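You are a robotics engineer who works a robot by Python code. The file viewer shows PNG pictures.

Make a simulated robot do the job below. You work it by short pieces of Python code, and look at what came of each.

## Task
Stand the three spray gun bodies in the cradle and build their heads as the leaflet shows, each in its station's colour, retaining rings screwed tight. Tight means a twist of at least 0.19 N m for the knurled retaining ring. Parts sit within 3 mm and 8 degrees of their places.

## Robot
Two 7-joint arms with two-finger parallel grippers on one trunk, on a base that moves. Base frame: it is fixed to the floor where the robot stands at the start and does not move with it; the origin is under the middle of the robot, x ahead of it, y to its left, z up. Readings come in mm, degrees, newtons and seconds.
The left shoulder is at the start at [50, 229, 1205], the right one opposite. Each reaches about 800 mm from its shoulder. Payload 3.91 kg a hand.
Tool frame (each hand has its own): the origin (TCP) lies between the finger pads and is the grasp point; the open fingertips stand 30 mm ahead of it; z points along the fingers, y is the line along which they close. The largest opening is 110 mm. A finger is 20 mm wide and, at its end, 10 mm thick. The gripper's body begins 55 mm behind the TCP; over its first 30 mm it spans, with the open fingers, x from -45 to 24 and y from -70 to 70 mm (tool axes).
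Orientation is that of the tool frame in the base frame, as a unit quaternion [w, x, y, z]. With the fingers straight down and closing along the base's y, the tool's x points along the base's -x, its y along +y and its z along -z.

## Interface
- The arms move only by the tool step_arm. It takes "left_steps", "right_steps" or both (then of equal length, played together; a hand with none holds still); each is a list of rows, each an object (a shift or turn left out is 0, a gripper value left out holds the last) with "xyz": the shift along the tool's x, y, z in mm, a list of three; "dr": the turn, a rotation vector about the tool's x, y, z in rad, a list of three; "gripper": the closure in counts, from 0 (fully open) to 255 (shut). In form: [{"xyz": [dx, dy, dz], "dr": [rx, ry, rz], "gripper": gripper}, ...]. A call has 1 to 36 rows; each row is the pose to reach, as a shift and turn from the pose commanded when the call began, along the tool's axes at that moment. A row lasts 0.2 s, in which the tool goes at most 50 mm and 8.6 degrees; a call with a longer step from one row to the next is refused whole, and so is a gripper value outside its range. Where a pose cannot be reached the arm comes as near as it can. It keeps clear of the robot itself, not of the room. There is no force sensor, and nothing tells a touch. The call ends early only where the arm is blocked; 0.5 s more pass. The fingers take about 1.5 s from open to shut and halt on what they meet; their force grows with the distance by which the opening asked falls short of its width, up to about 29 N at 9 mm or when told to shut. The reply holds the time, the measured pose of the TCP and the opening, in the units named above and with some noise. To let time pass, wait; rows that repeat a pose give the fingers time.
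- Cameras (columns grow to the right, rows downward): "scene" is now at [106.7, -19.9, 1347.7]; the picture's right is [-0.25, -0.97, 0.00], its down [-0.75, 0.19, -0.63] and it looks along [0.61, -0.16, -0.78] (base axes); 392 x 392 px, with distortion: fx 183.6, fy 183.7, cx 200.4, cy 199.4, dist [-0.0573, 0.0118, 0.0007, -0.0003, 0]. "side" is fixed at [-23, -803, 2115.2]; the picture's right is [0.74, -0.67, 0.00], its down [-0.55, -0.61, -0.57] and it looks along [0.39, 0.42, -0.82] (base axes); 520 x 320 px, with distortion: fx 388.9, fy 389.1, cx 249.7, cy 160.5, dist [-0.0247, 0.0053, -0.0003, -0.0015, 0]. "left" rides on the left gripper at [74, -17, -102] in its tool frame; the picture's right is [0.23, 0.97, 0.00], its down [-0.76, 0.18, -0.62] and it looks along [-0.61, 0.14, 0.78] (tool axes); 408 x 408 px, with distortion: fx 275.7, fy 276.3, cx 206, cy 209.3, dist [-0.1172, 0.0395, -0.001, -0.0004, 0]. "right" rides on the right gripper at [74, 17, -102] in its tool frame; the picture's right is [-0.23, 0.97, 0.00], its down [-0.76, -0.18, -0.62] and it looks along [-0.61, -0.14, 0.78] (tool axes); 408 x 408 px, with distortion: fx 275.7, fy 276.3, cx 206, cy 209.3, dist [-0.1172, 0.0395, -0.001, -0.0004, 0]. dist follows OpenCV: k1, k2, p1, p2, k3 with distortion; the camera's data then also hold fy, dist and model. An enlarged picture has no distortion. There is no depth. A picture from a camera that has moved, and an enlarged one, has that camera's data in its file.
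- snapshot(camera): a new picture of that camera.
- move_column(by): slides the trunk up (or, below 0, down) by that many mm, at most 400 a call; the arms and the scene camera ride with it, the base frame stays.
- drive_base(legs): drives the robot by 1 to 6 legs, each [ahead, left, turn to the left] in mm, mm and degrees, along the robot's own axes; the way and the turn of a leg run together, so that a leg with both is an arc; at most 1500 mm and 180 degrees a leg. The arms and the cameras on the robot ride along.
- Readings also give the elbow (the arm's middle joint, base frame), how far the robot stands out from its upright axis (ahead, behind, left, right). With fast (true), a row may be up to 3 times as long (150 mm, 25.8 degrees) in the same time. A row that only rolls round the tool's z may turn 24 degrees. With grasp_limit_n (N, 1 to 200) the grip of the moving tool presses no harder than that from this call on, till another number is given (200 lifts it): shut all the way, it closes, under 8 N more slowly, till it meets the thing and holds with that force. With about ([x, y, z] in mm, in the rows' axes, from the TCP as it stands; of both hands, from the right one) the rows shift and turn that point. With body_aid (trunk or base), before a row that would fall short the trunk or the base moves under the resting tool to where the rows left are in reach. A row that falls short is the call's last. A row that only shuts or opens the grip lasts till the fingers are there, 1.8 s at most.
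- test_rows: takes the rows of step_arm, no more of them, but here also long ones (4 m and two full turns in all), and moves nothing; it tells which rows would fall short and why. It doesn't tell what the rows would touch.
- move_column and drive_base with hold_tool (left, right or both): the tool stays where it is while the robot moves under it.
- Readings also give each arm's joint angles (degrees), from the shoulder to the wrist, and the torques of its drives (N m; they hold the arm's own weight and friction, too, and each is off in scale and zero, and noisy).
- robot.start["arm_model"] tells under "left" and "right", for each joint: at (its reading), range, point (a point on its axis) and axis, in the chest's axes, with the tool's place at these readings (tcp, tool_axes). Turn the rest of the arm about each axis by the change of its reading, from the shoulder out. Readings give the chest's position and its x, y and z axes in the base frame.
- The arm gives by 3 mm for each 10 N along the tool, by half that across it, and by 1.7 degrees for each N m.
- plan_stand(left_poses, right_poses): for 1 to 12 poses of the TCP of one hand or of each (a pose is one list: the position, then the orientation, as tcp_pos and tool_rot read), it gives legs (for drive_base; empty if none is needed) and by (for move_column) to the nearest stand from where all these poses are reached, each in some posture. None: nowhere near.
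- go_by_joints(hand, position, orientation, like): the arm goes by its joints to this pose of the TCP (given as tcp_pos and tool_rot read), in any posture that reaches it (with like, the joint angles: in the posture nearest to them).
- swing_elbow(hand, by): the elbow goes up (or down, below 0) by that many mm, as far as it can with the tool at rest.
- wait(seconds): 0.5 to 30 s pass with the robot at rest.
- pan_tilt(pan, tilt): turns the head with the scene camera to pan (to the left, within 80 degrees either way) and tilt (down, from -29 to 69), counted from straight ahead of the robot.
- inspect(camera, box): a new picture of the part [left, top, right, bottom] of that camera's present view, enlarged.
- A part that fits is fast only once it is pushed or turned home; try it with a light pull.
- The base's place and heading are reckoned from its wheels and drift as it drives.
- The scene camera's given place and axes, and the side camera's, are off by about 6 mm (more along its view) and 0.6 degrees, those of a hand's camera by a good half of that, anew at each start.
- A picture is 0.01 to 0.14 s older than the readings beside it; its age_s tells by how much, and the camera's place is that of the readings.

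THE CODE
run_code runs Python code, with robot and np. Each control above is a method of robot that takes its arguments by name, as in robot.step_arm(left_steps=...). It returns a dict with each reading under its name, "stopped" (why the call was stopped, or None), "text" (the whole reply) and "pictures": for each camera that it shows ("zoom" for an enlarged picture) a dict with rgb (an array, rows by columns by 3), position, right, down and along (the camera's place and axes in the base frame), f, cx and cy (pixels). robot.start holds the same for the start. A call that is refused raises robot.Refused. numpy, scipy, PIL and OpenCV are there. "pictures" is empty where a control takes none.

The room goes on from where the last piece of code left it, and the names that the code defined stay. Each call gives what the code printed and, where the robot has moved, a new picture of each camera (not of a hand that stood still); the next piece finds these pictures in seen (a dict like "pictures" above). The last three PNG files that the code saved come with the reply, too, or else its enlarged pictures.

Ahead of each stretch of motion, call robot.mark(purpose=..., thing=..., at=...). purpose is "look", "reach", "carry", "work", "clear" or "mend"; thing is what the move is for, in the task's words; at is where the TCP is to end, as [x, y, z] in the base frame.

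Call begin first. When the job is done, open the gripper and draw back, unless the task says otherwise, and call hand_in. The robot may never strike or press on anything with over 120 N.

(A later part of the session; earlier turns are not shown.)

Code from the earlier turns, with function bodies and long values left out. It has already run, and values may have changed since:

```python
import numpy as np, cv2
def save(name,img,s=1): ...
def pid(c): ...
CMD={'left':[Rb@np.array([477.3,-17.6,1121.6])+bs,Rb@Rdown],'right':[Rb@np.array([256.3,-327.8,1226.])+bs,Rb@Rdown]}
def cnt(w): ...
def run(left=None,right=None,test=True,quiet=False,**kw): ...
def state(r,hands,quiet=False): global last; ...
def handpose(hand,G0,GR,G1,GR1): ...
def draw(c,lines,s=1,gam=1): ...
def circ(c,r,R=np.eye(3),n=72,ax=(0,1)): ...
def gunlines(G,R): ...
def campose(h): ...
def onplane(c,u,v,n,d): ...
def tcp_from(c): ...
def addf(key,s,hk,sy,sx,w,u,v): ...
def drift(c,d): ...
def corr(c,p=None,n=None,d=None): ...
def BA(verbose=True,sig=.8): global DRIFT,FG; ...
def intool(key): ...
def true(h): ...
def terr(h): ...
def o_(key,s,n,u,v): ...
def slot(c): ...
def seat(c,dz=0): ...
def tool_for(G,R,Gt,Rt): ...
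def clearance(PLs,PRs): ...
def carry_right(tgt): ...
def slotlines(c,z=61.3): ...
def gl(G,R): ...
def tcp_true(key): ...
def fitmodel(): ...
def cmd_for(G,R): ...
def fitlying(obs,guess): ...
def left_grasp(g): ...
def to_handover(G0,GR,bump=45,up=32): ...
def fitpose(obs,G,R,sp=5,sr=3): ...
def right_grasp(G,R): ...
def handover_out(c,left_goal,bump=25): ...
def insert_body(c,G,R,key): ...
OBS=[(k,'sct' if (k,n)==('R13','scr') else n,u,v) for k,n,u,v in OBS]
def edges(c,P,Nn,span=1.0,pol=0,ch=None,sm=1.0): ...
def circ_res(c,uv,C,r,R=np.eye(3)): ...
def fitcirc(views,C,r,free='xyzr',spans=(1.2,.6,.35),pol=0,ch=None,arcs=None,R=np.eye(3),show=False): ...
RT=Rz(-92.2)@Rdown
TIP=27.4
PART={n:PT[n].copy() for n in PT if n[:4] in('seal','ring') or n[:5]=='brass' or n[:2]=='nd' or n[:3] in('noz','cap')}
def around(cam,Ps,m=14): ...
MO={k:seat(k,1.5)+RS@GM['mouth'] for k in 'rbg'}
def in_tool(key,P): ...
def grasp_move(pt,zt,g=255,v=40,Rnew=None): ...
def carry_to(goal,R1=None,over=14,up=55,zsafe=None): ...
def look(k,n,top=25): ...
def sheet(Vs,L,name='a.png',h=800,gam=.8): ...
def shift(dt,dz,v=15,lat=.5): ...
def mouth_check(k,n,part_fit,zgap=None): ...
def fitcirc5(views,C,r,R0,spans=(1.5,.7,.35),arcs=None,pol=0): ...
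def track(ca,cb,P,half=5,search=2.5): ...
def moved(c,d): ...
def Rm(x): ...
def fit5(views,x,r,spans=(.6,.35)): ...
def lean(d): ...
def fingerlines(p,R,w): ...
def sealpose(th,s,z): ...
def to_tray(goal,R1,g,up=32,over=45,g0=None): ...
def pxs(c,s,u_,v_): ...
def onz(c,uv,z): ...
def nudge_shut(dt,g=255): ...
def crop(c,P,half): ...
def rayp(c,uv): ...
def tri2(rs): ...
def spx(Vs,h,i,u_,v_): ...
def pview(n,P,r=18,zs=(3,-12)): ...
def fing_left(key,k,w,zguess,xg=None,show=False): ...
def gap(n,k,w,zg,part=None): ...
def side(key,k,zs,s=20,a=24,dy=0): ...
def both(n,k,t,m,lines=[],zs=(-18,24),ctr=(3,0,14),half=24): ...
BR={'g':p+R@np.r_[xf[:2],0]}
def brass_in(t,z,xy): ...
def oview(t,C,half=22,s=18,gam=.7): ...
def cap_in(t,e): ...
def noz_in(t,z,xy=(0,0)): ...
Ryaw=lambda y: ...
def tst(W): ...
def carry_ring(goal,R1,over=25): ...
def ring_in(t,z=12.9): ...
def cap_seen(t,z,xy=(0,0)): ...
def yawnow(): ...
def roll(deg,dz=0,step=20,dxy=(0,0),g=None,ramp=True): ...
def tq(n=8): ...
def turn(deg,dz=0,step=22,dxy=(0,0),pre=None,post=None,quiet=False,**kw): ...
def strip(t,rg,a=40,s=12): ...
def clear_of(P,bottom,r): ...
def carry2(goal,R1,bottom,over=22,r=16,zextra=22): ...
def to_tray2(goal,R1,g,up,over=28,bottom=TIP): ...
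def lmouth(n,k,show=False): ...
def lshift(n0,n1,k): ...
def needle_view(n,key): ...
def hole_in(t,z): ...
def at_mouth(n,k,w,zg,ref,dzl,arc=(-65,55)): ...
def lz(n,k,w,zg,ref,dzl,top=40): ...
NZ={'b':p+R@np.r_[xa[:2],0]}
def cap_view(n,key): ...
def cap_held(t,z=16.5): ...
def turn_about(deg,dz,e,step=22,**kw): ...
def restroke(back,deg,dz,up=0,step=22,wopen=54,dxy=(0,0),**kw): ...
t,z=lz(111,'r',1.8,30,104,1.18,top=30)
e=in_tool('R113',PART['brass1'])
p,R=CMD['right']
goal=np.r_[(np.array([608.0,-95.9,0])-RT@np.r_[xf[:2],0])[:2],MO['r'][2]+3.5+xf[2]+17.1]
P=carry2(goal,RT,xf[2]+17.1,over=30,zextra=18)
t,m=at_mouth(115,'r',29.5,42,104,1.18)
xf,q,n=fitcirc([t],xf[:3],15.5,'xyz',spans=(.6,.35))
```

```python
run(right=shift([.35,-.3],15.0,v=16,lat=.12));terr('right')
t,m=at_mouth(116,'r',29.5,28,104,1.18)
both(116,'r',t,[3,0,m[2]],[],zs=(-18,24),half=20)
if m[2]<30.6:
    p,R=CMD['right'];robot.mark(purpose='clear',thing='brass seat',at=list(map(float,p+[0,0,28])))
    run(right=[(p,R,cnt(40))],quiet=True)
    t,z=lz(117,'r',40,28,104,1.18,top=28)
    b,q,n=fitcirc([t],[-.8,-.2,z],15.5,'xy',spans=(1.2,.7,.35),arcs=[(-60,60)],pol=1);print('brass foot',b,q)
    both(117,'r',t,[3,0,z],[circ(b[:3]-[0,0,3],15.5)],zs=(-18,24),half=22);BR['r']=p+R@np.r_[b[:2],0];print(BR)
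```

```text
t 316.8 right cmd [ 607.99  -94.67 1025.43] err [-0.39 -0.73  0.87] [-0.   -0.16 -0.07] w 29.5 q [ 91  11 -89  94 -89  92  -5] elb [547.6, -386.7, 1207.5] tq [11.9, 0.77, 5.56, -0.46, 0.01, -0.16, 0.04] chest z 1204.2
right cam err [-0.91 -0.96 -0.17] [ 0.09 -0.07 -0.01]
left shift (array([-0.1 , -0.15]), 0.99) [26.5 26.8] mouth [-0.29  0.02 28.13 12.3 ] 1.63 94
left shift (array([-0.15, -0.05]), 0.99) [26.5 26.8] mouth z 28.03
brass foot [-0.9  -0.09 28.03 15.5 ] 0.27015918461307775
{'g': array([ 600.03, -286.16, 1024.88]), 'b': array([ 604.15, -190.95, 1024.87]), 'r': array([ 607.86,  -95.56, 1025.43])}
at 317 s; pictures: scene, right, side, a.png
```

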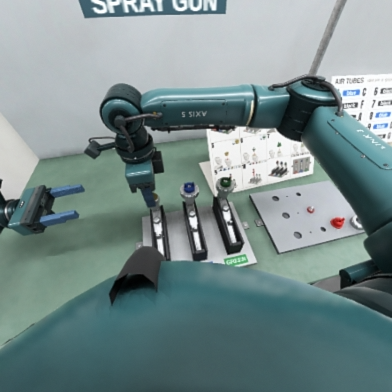

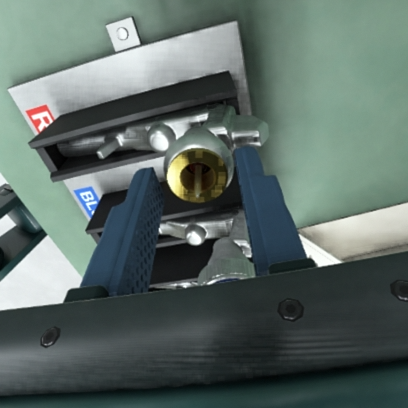

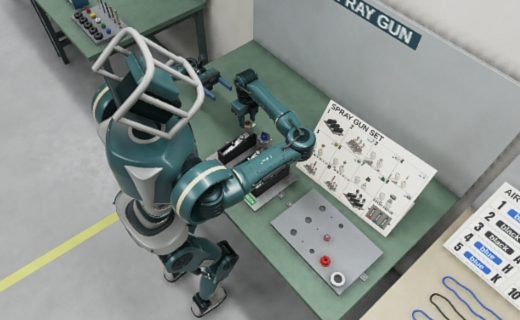

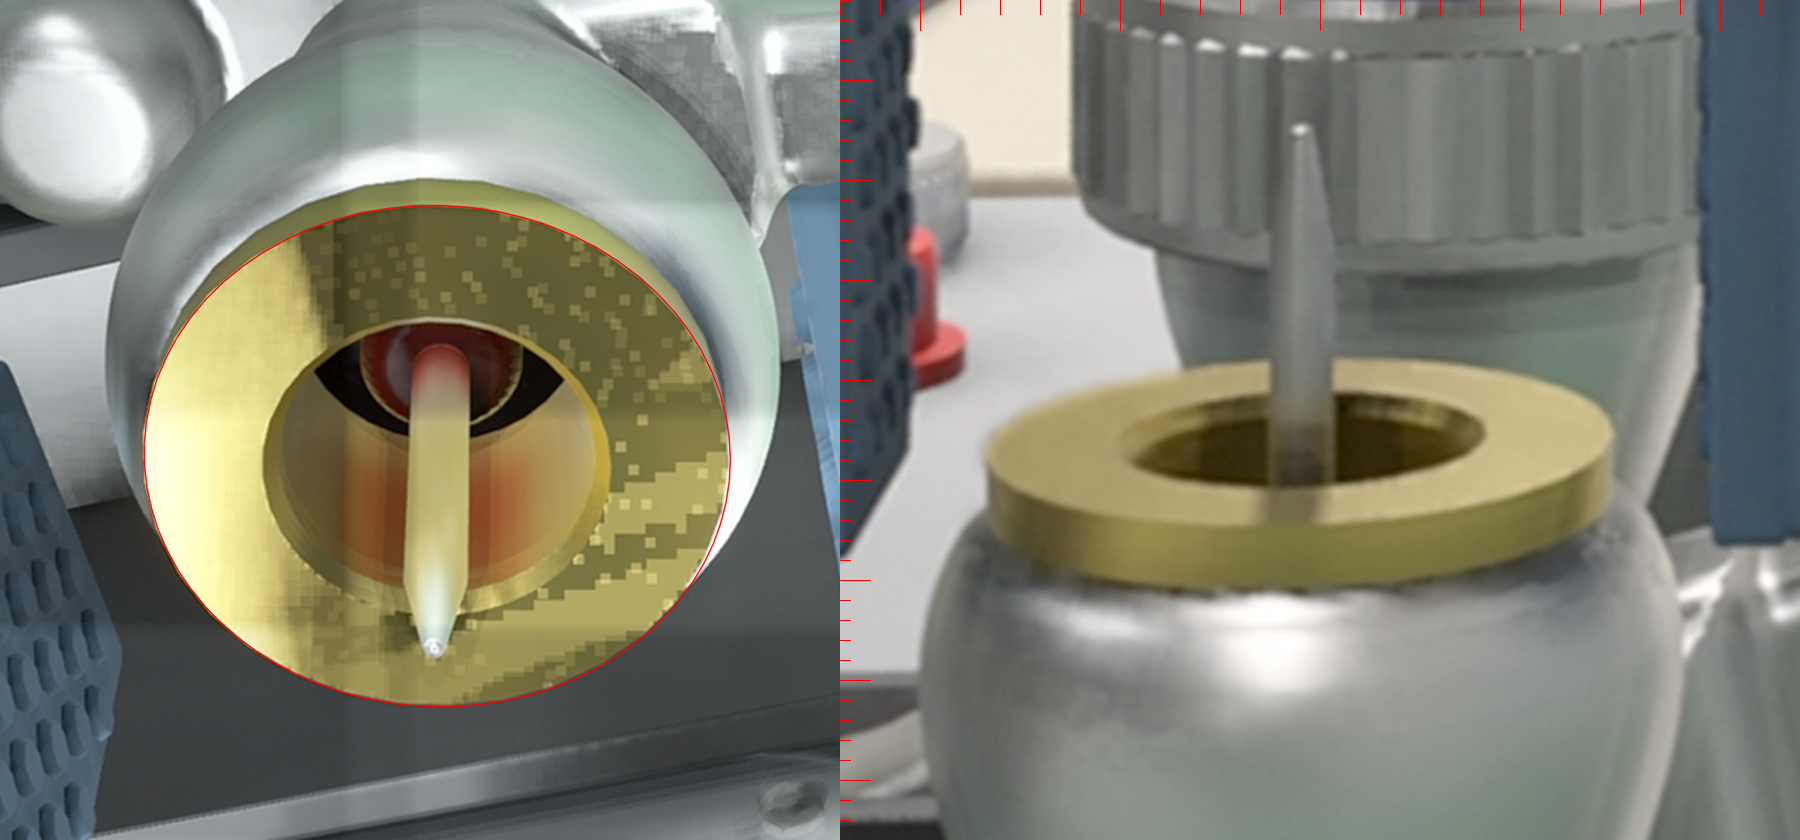

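```python
goal=np.r_[PART['nozR'][:2],868.8+TIP]+[1,.8,.3]
robot.mark(purpose='reach',thing='red nozzle',at=list(map(float,goal)))
P=to_tray2(goal,RT,cnt(36),up=28,over=50);print(len(P))
run(right=P);terr('right')
t=pview(118,PART['nozR'],r=15,zs=(3,-20));e=in_tool('R118',PART['nozR']);print(e)
xa,q,n=fitcirc([t],e+[0,0,10.5],11,'xy',spans=(1.5,.7,.35),arcs=[(60,300)]);xa,q,n=fitcirc([t],xa[:3],11,'xyz',spans=(.6,.35),arcs=[(-150,150)]);print('band top',xa,q,n)
sheet([t,t],([],[circ(xa[:3],11)]),'b.png',h=600)
```

```text
clearance over built heads [18.9, 18.7]
20
t 321.9 right cmd [ 537.73 -578.69  896.5 ] err [-0.53 -1.91 -0.7 ] [-0.   -0.16 -0.07] w 35.5 q [ 70  88 -92 107 -98  69 -68] elb [270.1, -659.0, 1194.9] tq [5.81, 4.3, 5.34, 0.11, 0.12, -0.09, 0.0] chest z 1205.8
right cam err [-0.83 -1.57 -1.24] [ 0.07 -0.16 -0.04]
[ 0.74 -0.23 10.71]
band top [ 0.2   0.29 20.94 11.  ] 0.21288134511138052 118
at 322 s; pictures: scene, right, side, b.png
```

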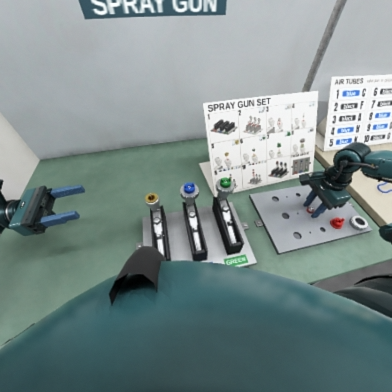

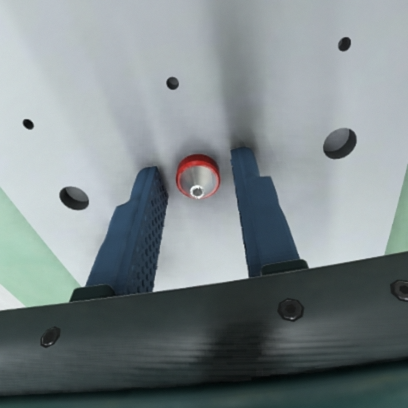

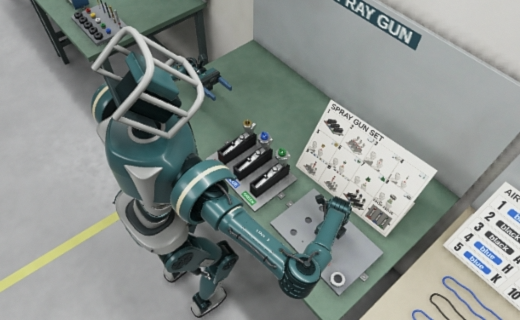

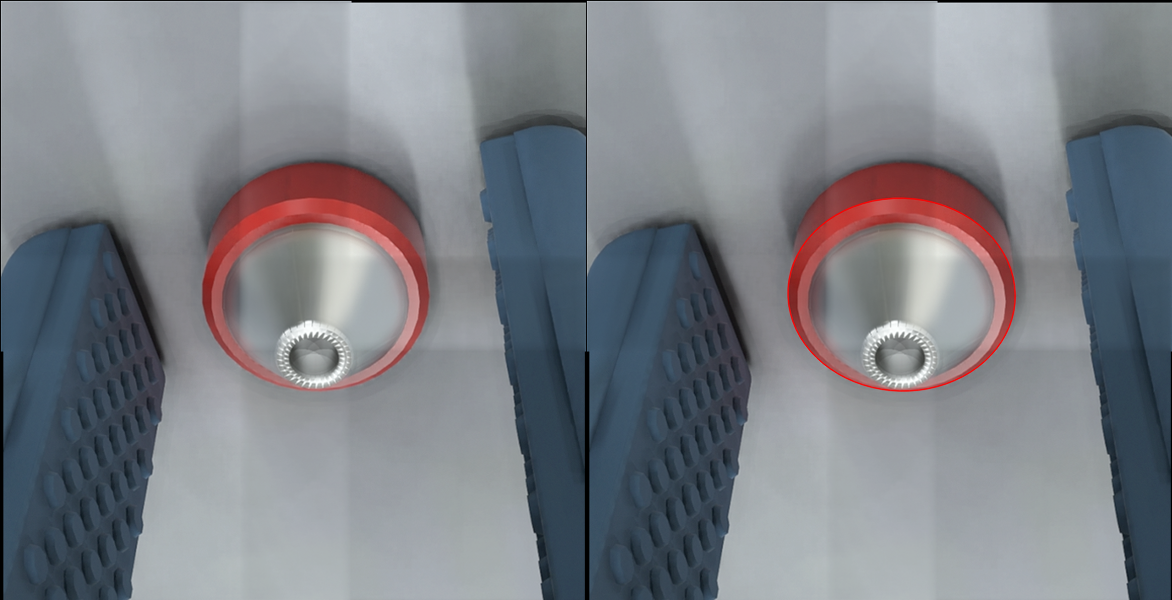

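```python
p,R=CMD['right']
robot.mark(purpose='reach',thing='red nozzle',at=[float(v) for v in p])
o=run(right=[(p,R,255)])
n+=1
print([ (k,o[k]) for k in o if 'open' in k or 'width' in k])
print(o['text'][:900])
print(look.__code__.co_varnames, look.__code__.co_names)
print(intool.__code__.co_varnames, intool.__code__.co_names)
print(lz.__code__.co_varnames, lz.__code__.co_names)
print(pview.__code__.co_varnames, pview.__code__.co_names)
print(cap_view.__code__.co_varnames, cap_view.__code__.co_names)
print(list(OBS.keys())[-8:])
```

```text
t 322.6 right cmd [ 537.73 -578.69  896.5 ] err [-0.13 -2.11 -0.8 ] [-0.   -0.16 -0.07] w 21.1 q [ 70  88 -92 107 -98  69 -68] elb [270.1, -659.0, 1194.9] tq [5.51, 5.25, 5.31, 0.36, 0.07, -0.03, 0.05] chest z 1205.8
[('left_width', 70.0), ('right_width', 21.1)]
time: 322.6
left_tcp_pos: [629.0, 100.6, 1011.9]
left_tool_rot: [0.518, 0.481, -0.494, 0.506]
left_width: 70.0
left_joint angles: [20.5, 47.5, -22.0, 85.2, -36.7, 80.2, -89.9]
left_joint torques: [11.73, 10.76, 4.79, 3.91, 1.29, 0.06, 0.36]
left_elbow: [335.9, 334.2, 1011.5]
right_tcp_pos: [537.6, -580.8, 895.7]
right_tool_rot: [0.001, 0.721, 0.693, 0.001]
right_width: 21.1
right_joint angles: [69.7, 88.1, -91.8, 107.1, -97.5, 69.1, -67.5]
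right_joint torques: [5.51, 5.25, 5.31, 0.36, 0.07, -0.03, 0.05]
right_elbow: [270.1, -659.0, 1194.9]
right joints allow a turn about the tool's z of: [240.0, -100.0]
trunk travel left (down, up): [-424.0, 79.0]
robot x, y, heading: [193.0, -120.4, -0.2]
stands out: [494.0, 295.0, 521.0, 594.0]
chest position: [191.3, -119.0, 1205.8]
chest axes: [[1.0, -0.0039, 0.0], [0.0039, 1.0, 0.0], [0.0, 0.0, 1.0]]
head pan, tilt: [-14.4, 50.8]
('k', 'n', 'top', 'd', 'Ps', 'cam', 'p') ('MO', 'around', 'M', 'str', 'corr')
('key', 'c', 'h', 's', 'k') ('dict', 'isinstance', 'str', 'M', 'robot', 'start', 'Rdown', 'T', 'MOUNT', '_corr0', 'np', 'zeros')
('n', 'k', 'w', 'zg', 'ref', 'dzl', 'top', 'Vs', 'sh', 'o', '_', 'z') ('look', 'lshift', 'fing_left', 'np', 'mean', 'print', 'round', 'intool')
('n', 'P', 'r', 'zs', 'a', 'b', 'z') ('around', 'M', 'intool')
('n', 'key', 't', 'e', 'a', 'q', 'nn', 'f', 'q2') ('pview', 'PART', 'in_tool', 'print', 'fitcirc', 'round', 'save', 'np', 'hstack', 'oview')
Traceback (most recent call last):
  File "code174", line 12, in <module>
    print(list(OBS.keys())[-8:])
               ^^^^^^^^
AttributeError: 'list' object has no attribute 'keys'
at 323 s; pictures: scene, right, side
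```

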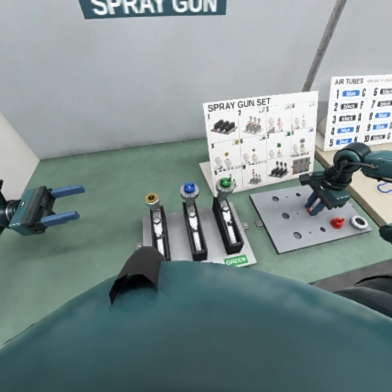

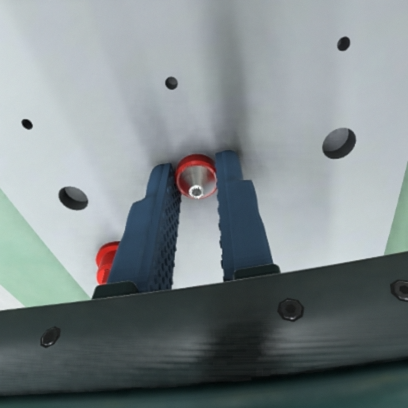

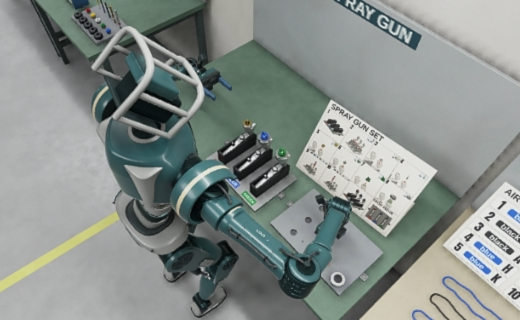

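```python
P=PART['nozR'].copy()
t=pview(n,P,18,(12,-10))
for z0 in (20.3,20.9):
    f=fitcirc([t],[0.2,-0.1,z0],11.0,'xy',spans=(1.0,.6,.35))
    print(z0,f)
f=fitcirc([t],[0.2,-0.1,20.8],11.0,'xyz',spans=(.8,.5,.35))
print(f)
im=draw(t,[circ([0.2,-0.13,20.8],11.0)]) if False else None
save('a.png',np.hstack([oview(t,[0.2,-0.13,20.8],half=18,s=20)])) if False else None
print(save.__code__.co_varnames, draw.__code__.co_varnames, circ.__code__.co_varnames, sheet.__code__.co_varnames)
```

```text
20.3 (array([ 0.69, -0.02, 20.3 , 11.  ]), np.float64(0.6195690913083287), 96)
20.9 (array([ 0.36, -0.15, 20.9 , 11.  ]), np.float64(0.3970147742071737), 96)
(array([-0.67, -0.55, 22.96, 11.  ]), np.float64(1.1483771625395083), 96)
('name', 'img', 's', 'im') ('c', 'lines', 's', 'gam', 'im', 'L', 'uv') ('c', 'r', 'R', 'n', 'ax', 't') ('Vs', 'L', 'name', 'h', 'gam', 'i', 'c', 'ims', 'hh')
at 323 s; pictures: 2149_zoom.png, 2150_zoom.png, 2151_zoom.png
```

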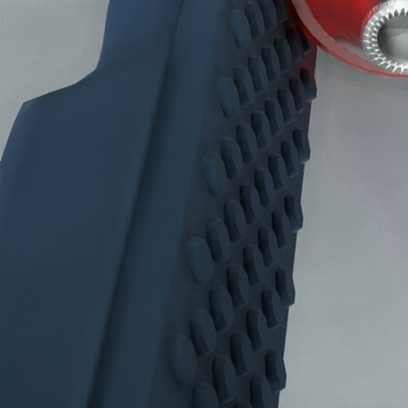

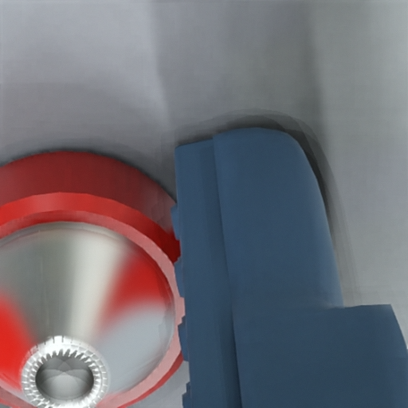

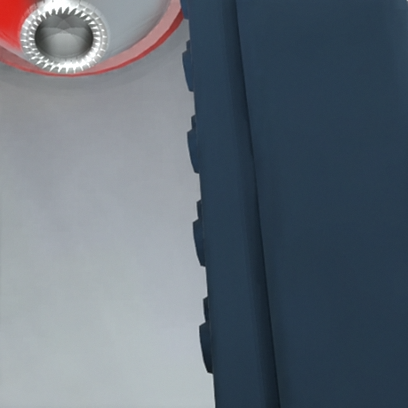

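```python
sheet([t],[circ([0.36,-0.15,20.9],11.0),circ([0.36,-0.15,28.1],11.0)],'a.png')
```

```text
at 323 s; pictures: a.png
```

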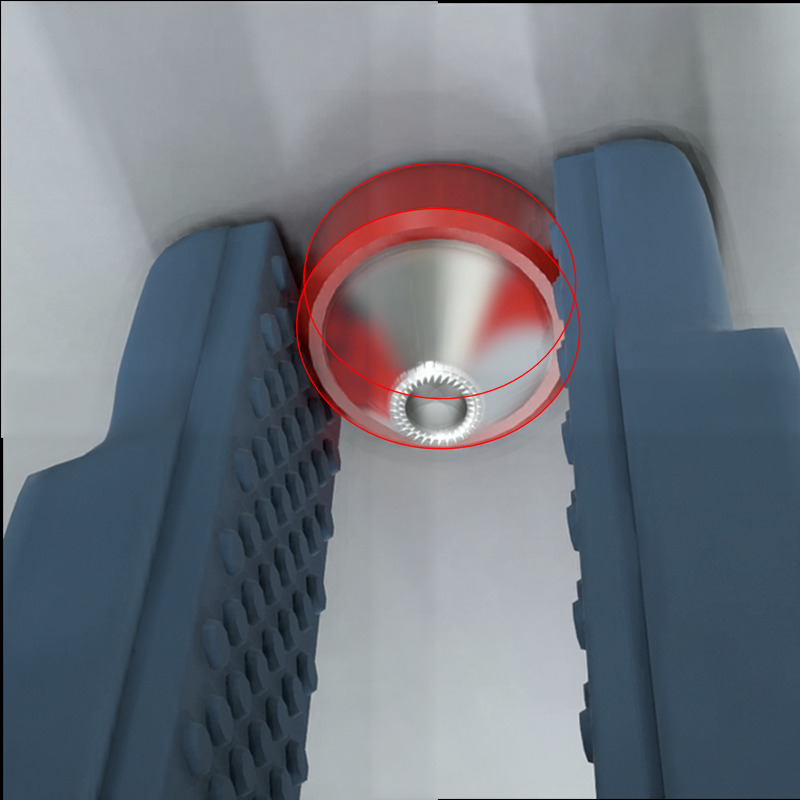

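```python
xa=np.array([0.3,-0.15,20.9])
goal=np.array([*(BR['r'][:2]-(RT@np.array([xa[0],xa[1],0]))[:2]), MO['r'][2]+22.5+xa[2]+17.2])
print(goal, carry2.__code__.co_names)
robot.mark(purpose='carry',thing='red nozzle',at=[float(v) for v in goal])
o=carry2(goal,RT,38,over=18,zextra=20,r=12)
n+=1
t,z=lz(n,'r',20.9,59,104,1.18,top=50)
print(z)
```

```text
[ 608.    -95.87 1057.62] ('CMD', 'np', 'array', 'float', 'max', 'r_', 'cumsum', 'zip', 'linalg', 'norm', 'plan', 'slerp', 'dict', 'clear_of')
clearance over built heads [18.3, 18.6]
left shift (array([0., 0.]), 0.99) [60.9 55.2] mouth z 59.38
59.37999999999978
at 323 s; pictures: 2155_zoom.png, 2156_zoom.png, 2158_zoom.png
```

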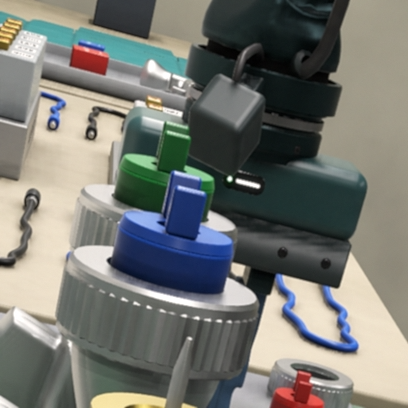

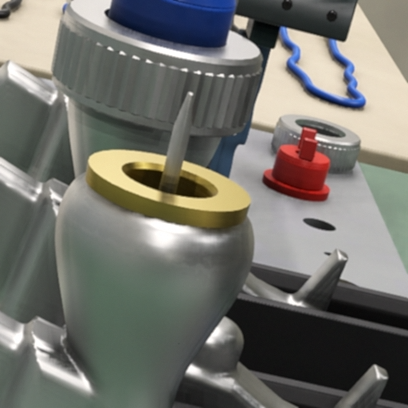

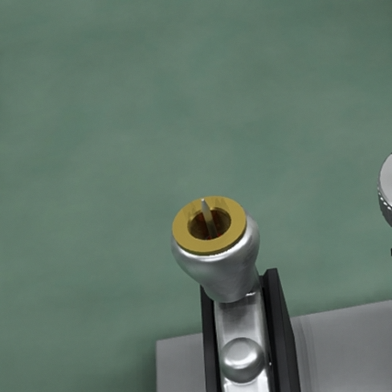

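```python
PR=o
print(len(PR), PR[0], PR[-1])
o=run(right=PR)
n+=1
t,z=lz(n,'r',20.9,59,104,1.18,top=50)
print(z)
```

```text
20 (array([ 537.73, -578.69,  899.53]), array([[ 0.04,  1.  ,  0.  ],
       [ 1.  , -0.04,  0.  ],
       [ 0.  ,  0.  , -1.  ]]), 255) (array([ 608.  ,  -95.87, 1057.62]), array([[ 0.04,  1.  ,  0.  ],
       [ 1.  , -0.04,  0.  ],
       [ 0.  ,  0.  , -1.  ]]), 255)
t 326.9 right cmd [ 608.    -95.87 1057.62] err [-2.2   0.77 -0.62] [-0.   -0.16 -0.07] w 21.1 q [ 94  11 -86  94 -86  95  -5] elb [547.3, -389.9, 1221.4] tq [12.48, 1.15, 5.94, -0.44, 0.02, -0.1, 0.02] chest z 1200.9
left shift (array([-0.05, -0.1 ]), 0.99) [58.6 58.7] mouth z 60.08
60.07999999999979
at 327 s; pictures: scene, right, side, 2169_zoom.png, 2170_zoom.png, 2172_zoom.png
```

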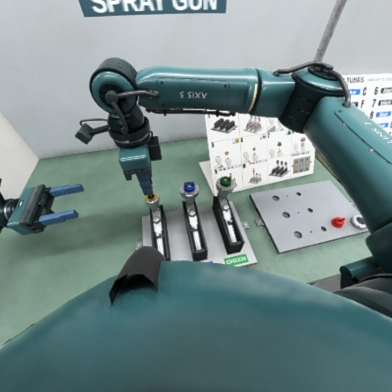

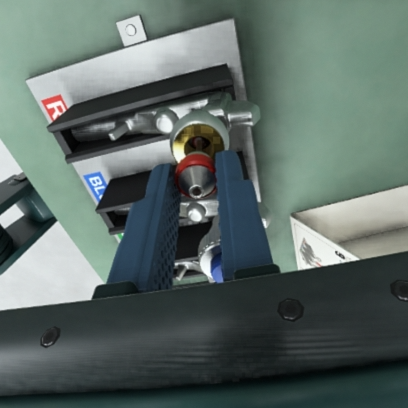

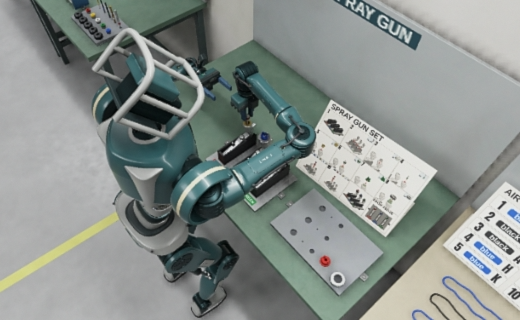

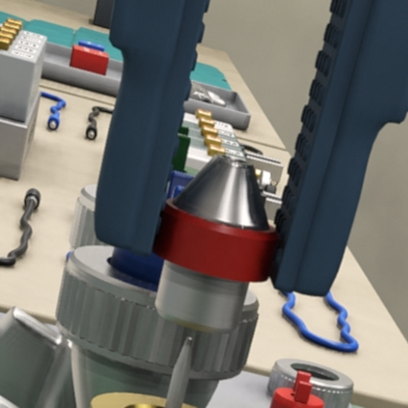

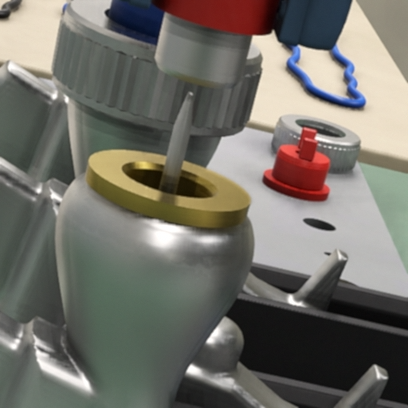

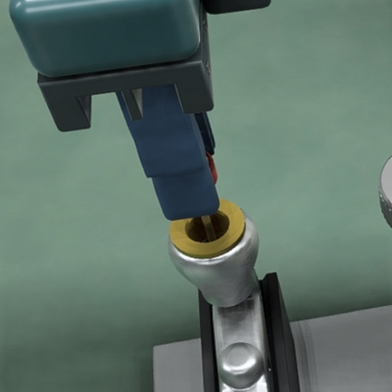

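```python
for x0 in (-1,0.3,1.5):
    f=fitcirc([t],[x0,0,z],15.5,'xy',spans=(2,.8,.35),arcs=[(-70,70)],pol=1)
    print(f)
b=f[0]
f2=fitcirc([t],[0.3,-0.15,20.9],11.0,'xy',spans=(.8,.5,.35)); print('nozzle',f2)
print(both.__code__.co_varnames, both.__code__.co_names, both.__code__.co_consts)
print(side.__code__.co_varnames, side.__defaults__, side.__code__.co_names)
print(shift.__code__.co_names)
sheet([t],[circ([b[0],b[1],z],15.5),circ([b[0],b[1],z-3.05],15.5),circ([b[0],b[1],z-3.05],8.6),circ([0.3,-0.15,20.9],11.0)],'a.png')
```

```text
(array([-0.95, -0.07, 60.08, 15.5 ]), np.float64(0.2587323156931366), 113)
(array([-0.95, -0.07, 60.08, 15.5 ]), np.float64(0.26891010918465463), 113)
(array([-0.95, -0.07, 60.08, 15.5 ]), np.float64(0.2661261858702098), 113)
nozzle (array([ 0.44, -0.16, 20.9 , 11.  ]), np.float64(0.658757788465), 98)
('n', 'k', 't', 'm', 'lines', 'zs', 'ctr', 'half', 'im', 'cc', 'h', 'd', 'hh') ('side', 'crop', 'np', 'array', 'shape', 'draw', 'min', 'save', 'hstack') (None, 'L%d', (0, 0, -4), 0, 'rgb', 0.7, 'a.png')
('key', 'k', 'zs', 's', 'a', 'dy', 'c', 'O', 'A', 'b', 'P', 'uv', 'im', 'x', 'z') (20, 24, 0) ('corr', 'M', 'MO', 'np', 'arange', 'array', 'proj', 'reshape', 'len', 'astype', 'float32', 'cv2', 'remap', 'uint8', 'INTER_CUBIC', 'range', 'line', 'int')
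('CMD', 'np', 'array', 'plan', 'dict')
at 327 s; pictures: a.png
```

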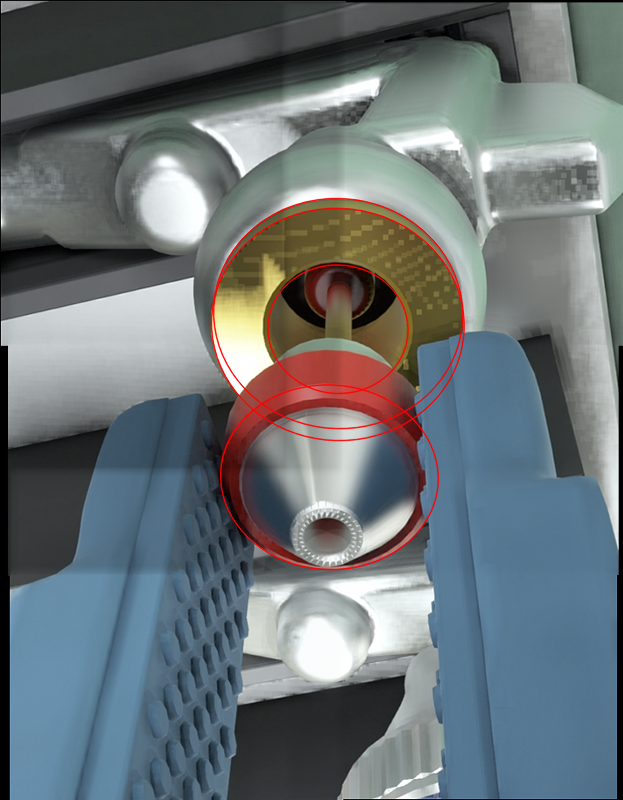

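```python
both(n,'r',t,[0,0,45],[circ([b[0],b[1],z-3.05],15.5)],(-6,50),(3,0,14),24) if False else None
im=side('L%d'%n,'r',(-8,52),16)
save('a.png',im)
```

```text
at 327 s; pictures: a.png
```

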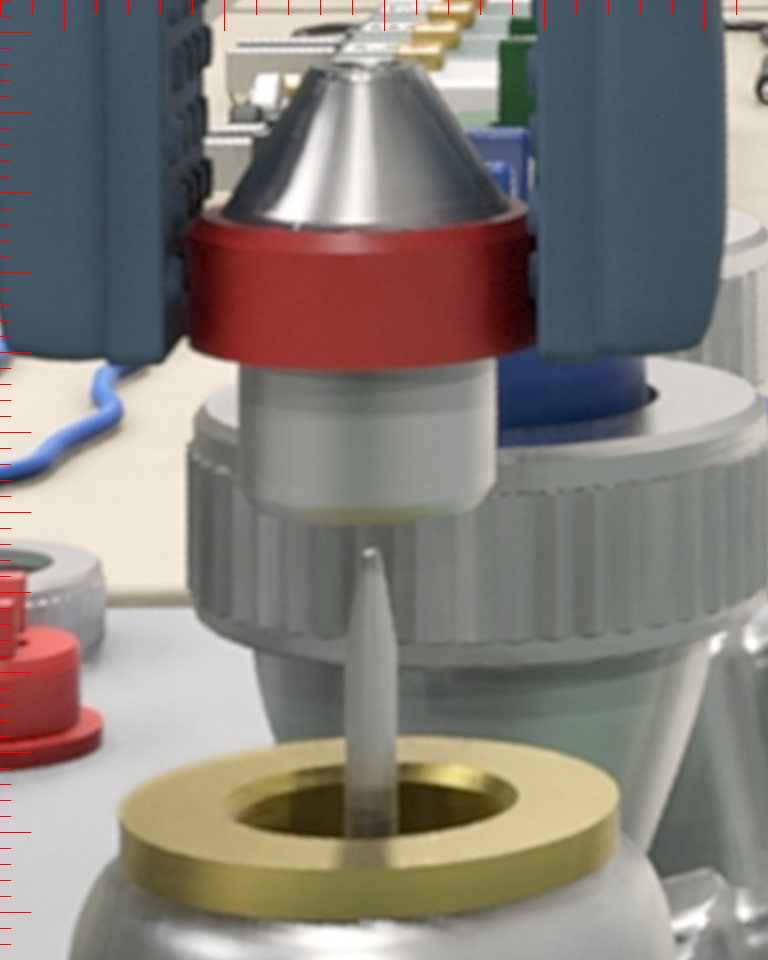

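```python
PR=shift([-1.15,0.05],28.2,v=28,lat=.15)
print(len(PR),PR[-1][0])
robot.mark(purpose='carry',thing='red nozzle',at=[float(v) for v in PR[-1][0]])
o=run(right=PR)
n+=1
t,z=lz(n,'r',20.9,31.8,104,1.18,top=30)
save('a.png',side('L%d'%n,'r',(-12,36),16))
```

```text
7 [ 608.01  -97.02 1029.42]
t 328.6 right cmd [ 608.01  -97.02 1029.42] err [-0.31  0.32 -1.32] [-0.   -0.16 -0.07] w 21.1 q [ 91  12 -88  94 -89  92  -5] elb [549.2, -392.5, 1205.8] tq [12.56, 0.99, 5.94, -0.03, -0.02, -0.09, 0.09] chest z 1200.9
left shift (array([-0.1 , -0.05]), 1.0) [30.8 30.9] mouth z 32.23
at 329 s; pictures: scene, right, side, a.png
```

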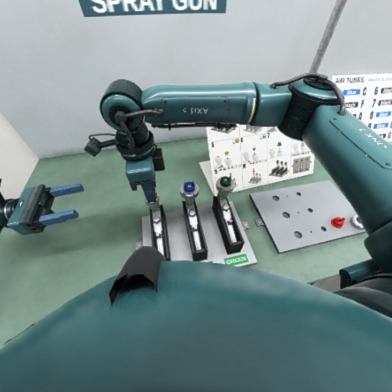

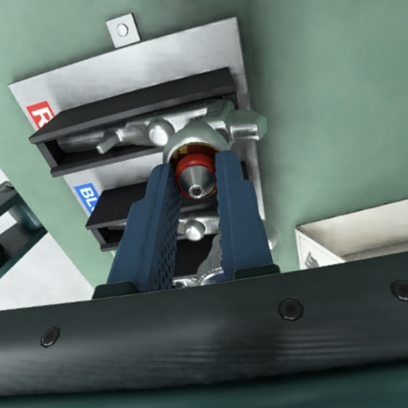

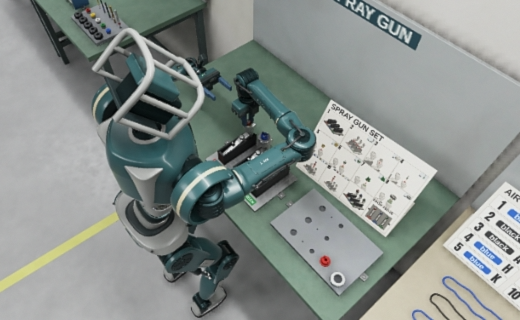

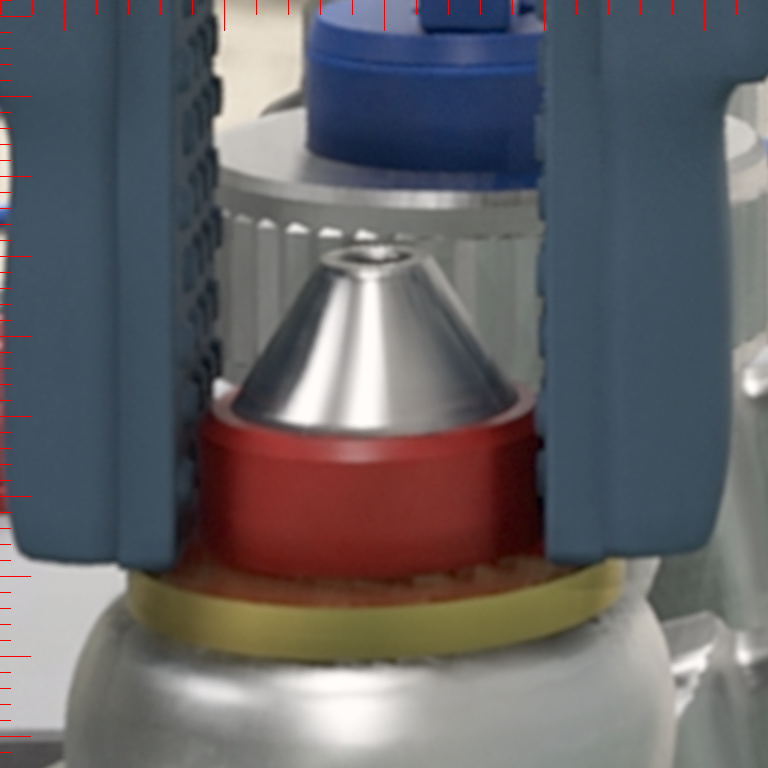

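```python
p,R=CMD['right']
p2=p+np.array([0,0,-0.7])
robot.mark(purpose='clear',thing='red nozzle',at=[float(v) for v in p2])
o=run(right=[(p2,R,255),(p2,R,cnt(32))])
n+=1
t,z=lz(n,'r',32,31.4,104,1.18,top=30)
save('a.png',side('L%d'%n,'r',(-12,36),16))
f=fitcirc([t],[0.2,0,z-10.4],11.0,'xy',spans=(1,.6,.35)); print(f)
sheet([t],[circ([f[0][0],f[0][1],z-10.4],11.0),circ([f[0][0],f[0][1],z-3.05],11.0),circ([f[0][0],f[0][1],z],15.5)],'b.png')
```

```text
t 329.3 right cmd [ 608.01  -97.02 1028.72] err [-0.31  0.42 -0.52] [-0.   -0.16 -0.07] w 32.0 q [ 91  12 -88  94 -89  92  -5] elb [549.2, -392.5, 1205.8] tq [12.54, 1.02, 5.86, -0.25, 0.06, -0.03, 0.05] chest z 1200.9
left shift (array([-0.15, -0.05]), 1.0) [30.7 30.9] mouth z 32.18
(array([ 0.27, -0.22, 21.78, 11.  ]), np.float64(0.6263225000676225), 118)
at 329 s; pictures: scene, right, side, a.png, b.png
```

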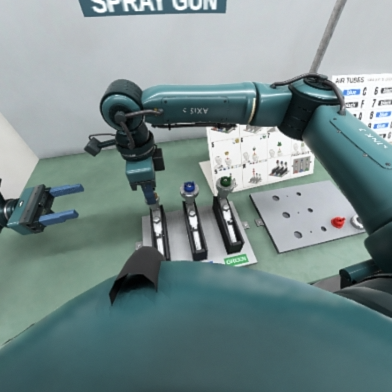

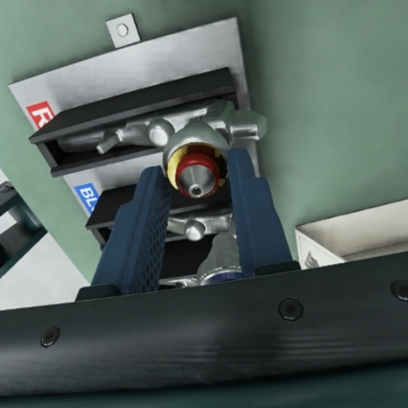

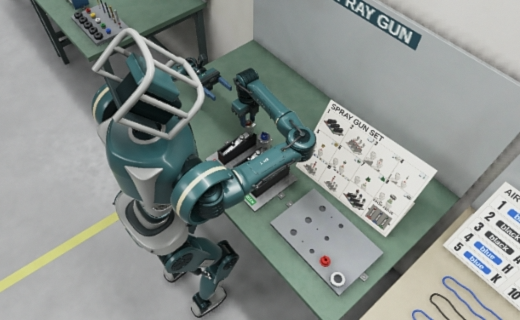

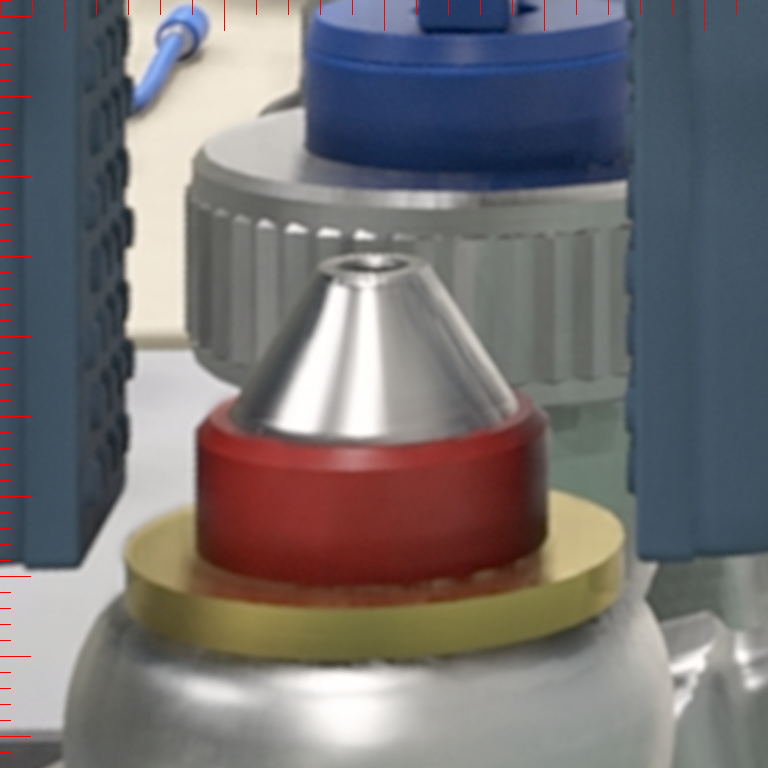

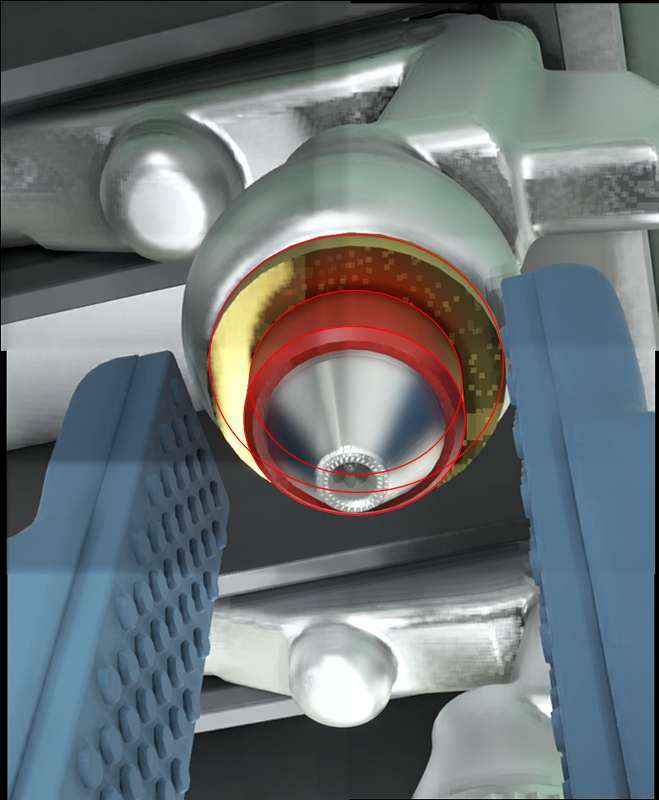

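```python
p,R=CMD['right']
NZ['r']=p+R@np.array([f[0][0],f[0][1],0]); print(NZ)
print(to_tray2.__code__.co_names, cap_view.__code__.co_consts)
cs=around('scene',[PART['capR']+np.array([dx,dy,dz]) for dx in(-25,25) for dy in (-25,25) for dz in (-15,15)]+[PART['ring1']+np.array([dx,dy,dz]) for dx in(-30,30) for dy in (-30,30) for dz in (-15,15)])
cc=corr(cs)
save('a.png',draw(cc,[circ(PART['capR'],13.6),circ(PART['ring1'],22.5)],2))
R1=Ryaw(-96.7)
goal=np.array([PART['capR'][0]+0.9,PART['capR'][1]+0.8,901+TIP])
PR=to_tray2(goal,R1,cnt(40),up=26,over=26)
print(len(PR)); 
for r_ in PR: print(np.round(r_[0],1),r_[2])
```

```text
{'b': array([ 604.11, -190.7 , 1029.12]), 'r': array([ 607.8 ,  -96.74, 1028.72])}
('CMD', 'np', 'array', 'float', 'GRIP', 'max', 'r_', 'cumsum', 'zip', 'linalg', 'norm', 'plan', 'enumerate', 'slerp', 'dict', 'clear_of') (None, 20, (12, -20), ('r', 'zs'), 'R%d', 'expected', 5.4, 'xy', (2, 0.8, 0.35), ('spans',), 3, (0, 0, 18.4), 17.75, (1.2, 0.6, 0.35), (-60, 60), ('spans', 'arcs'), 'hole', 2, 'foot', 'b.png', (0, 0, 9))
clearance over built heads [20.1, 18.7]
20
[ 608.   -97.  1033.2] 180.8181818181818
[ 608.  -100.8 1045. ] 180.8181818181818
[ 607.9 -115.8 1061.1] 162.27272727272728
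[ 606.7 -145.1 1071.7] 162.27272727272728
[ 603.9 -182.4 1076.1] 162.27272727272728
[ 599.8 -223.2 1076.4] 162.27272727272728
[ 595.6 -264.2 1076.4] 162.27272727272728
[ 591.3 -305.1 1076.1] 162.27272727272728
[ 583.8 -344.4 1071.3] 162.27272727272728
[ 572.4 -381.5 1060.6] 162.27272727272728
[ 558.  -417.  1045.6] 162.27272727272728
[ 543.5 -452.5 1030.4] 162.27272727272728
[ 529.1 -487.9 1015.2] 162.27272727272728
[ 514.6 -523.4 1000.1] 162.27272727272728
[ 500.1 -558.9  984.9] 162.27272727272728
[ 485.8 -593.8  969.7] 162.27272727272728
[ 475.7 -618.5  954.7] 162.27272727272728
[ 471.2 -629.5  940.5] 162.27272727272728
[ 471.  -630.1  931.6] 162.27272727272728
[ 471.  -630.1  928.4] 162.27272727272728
at 329 s; pictures: a.png
```

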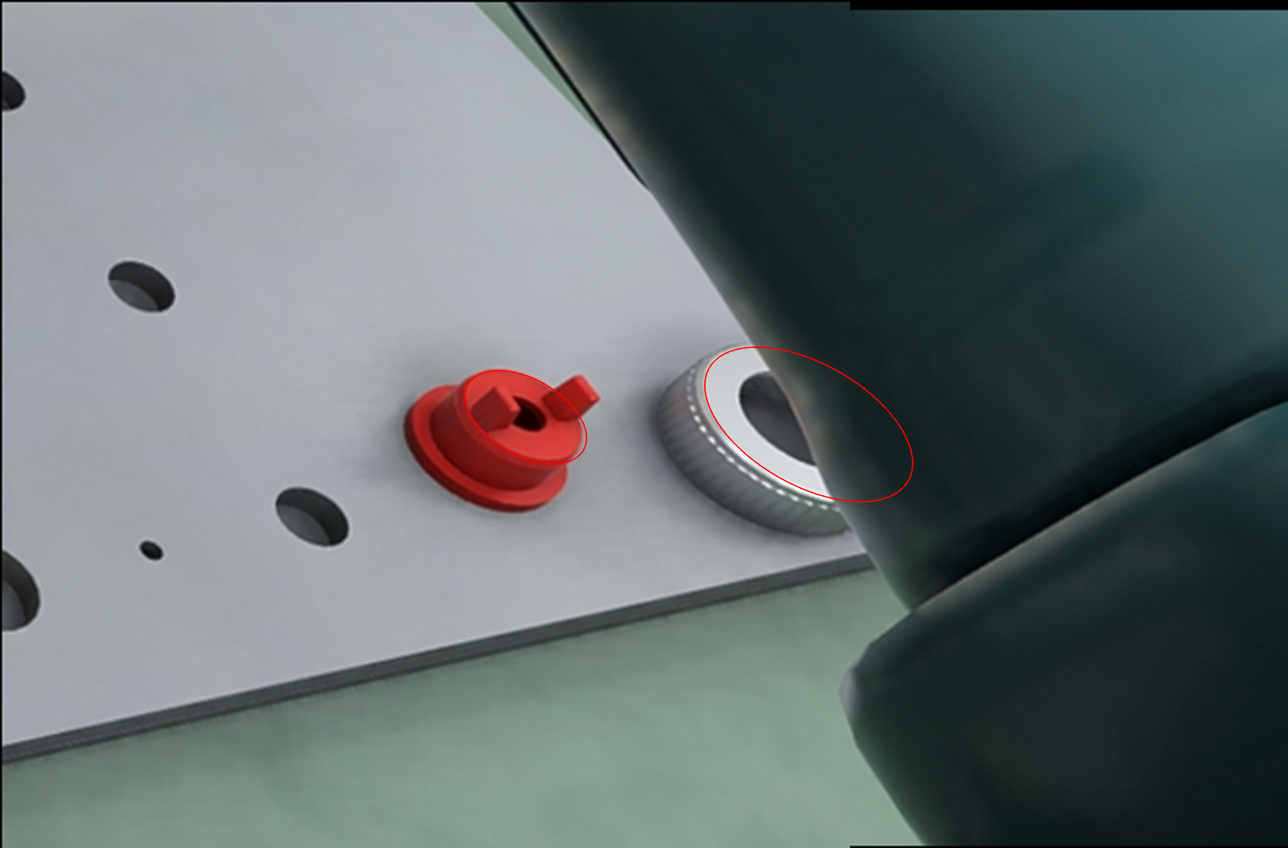

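```python
robot.mark(purpose='reach',thing='red air cap',at=[float(v) for v in goal])
o=run(right=PR)
n+=1
t,a,f=cap_view(n,'capR')
print(a,f)
```

```text
t 333.8 right cmd [ 470.96 -630.13  928.4 ] err [0.94 0.23 0.6 ] [-0.15  0.17 -0.11] w 39.9 q [ 79 104 -97 112 -95  72 -74] elb [190.1, -653.5, 1212.4] tq [2.7, 3.65, 5.26, 0.3, 0.04, -0.11, 0.09] chest z 1204.7
expected [-0.9   0.62 43.24]
hole [-0.29  0.19 43.24  5.4 ] 0.52 foot [-0.48  0.13 61.64 17.75] 0.29
[-0.29  0.19 43.24] [-0.48  0.13 61.64]
at 334 s; pictures: scene, right, side, b.png
```

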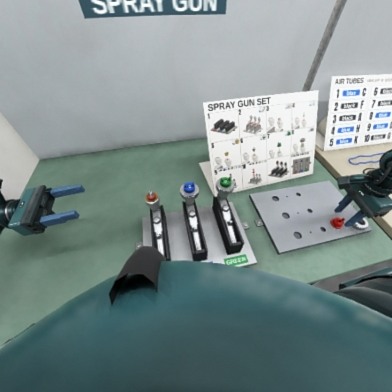

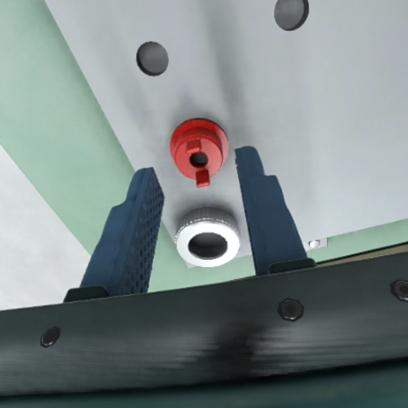

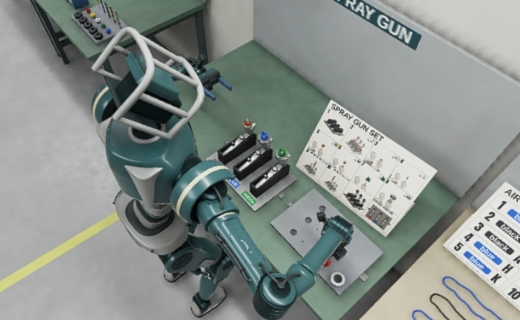

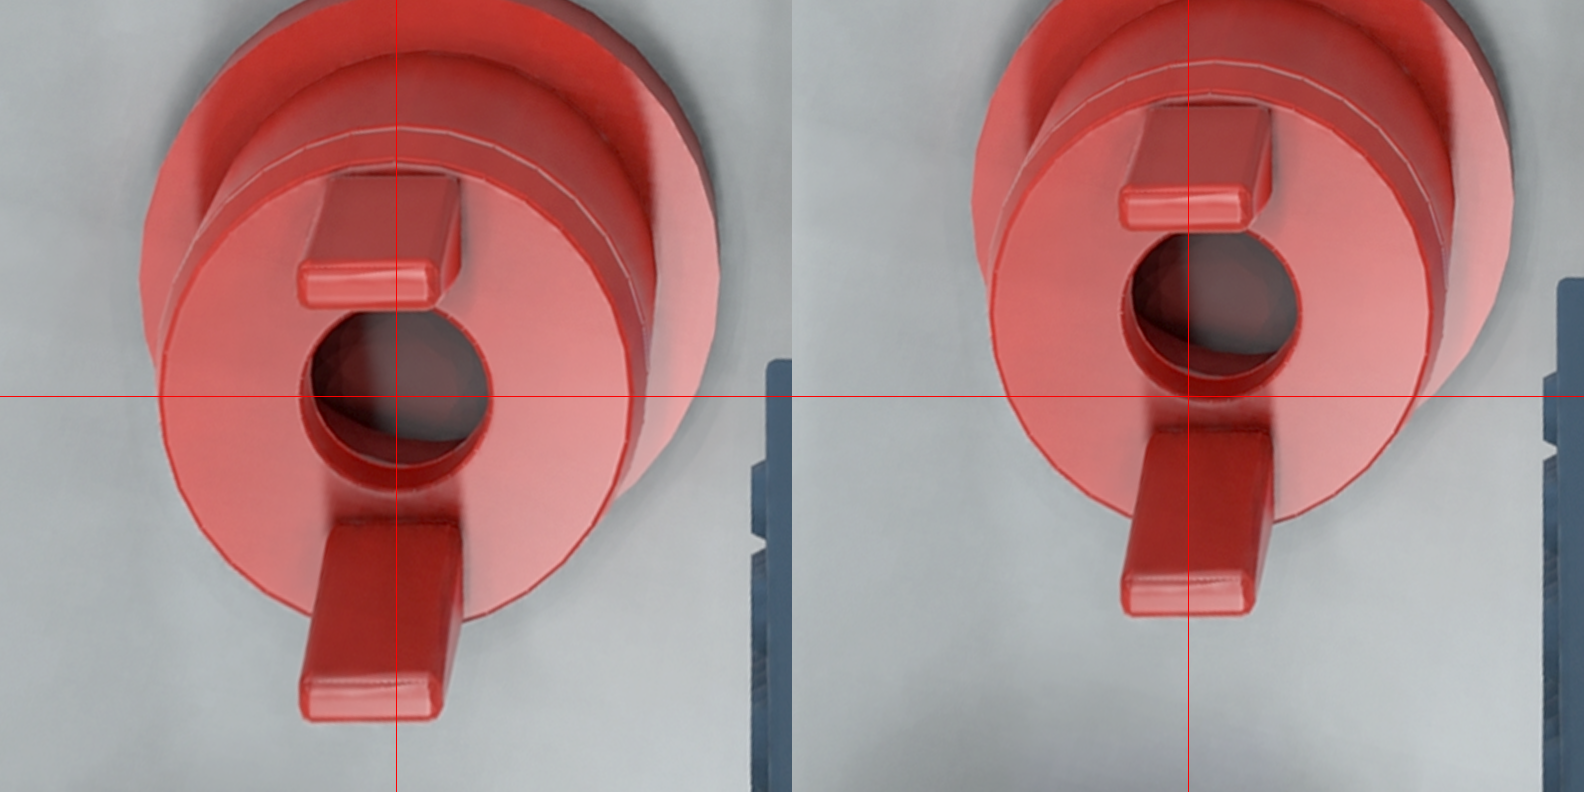

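```python
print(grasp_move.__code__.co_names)
PR=grasp_move(a,17.0,v=55)
print(len(PR),PR[-1][0],PR[-1][2])
robot.mark(purpose='reach',thing='red air cap',at=[float(v) for v in PR[-1][0]])
o=run(right=PR)
n+=1
t=pview(n,PART['capR'],20,(12,-20))
ch=cap_held(t); print(ch)
```

```text
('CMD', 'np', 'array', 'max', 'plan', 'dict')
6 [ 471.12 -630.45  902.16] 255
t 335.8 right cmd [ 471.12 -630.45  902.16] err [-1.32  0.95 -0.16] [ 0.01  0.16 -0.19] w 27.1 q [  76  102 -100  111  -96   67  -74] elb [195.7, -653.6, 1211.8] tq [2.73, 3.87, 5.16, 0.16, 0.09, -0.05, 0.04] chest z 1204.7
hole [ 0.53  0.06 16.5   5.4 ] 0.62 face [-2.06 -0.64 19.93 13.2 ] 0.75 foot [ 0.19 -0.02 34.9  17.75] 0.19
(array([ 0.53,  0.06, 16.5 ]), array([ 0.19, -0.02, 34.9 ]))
at 336 s; pictures: scene, right, side, 2221_zoom.png, 2222_zoom.png, 2223_zoom.png
```

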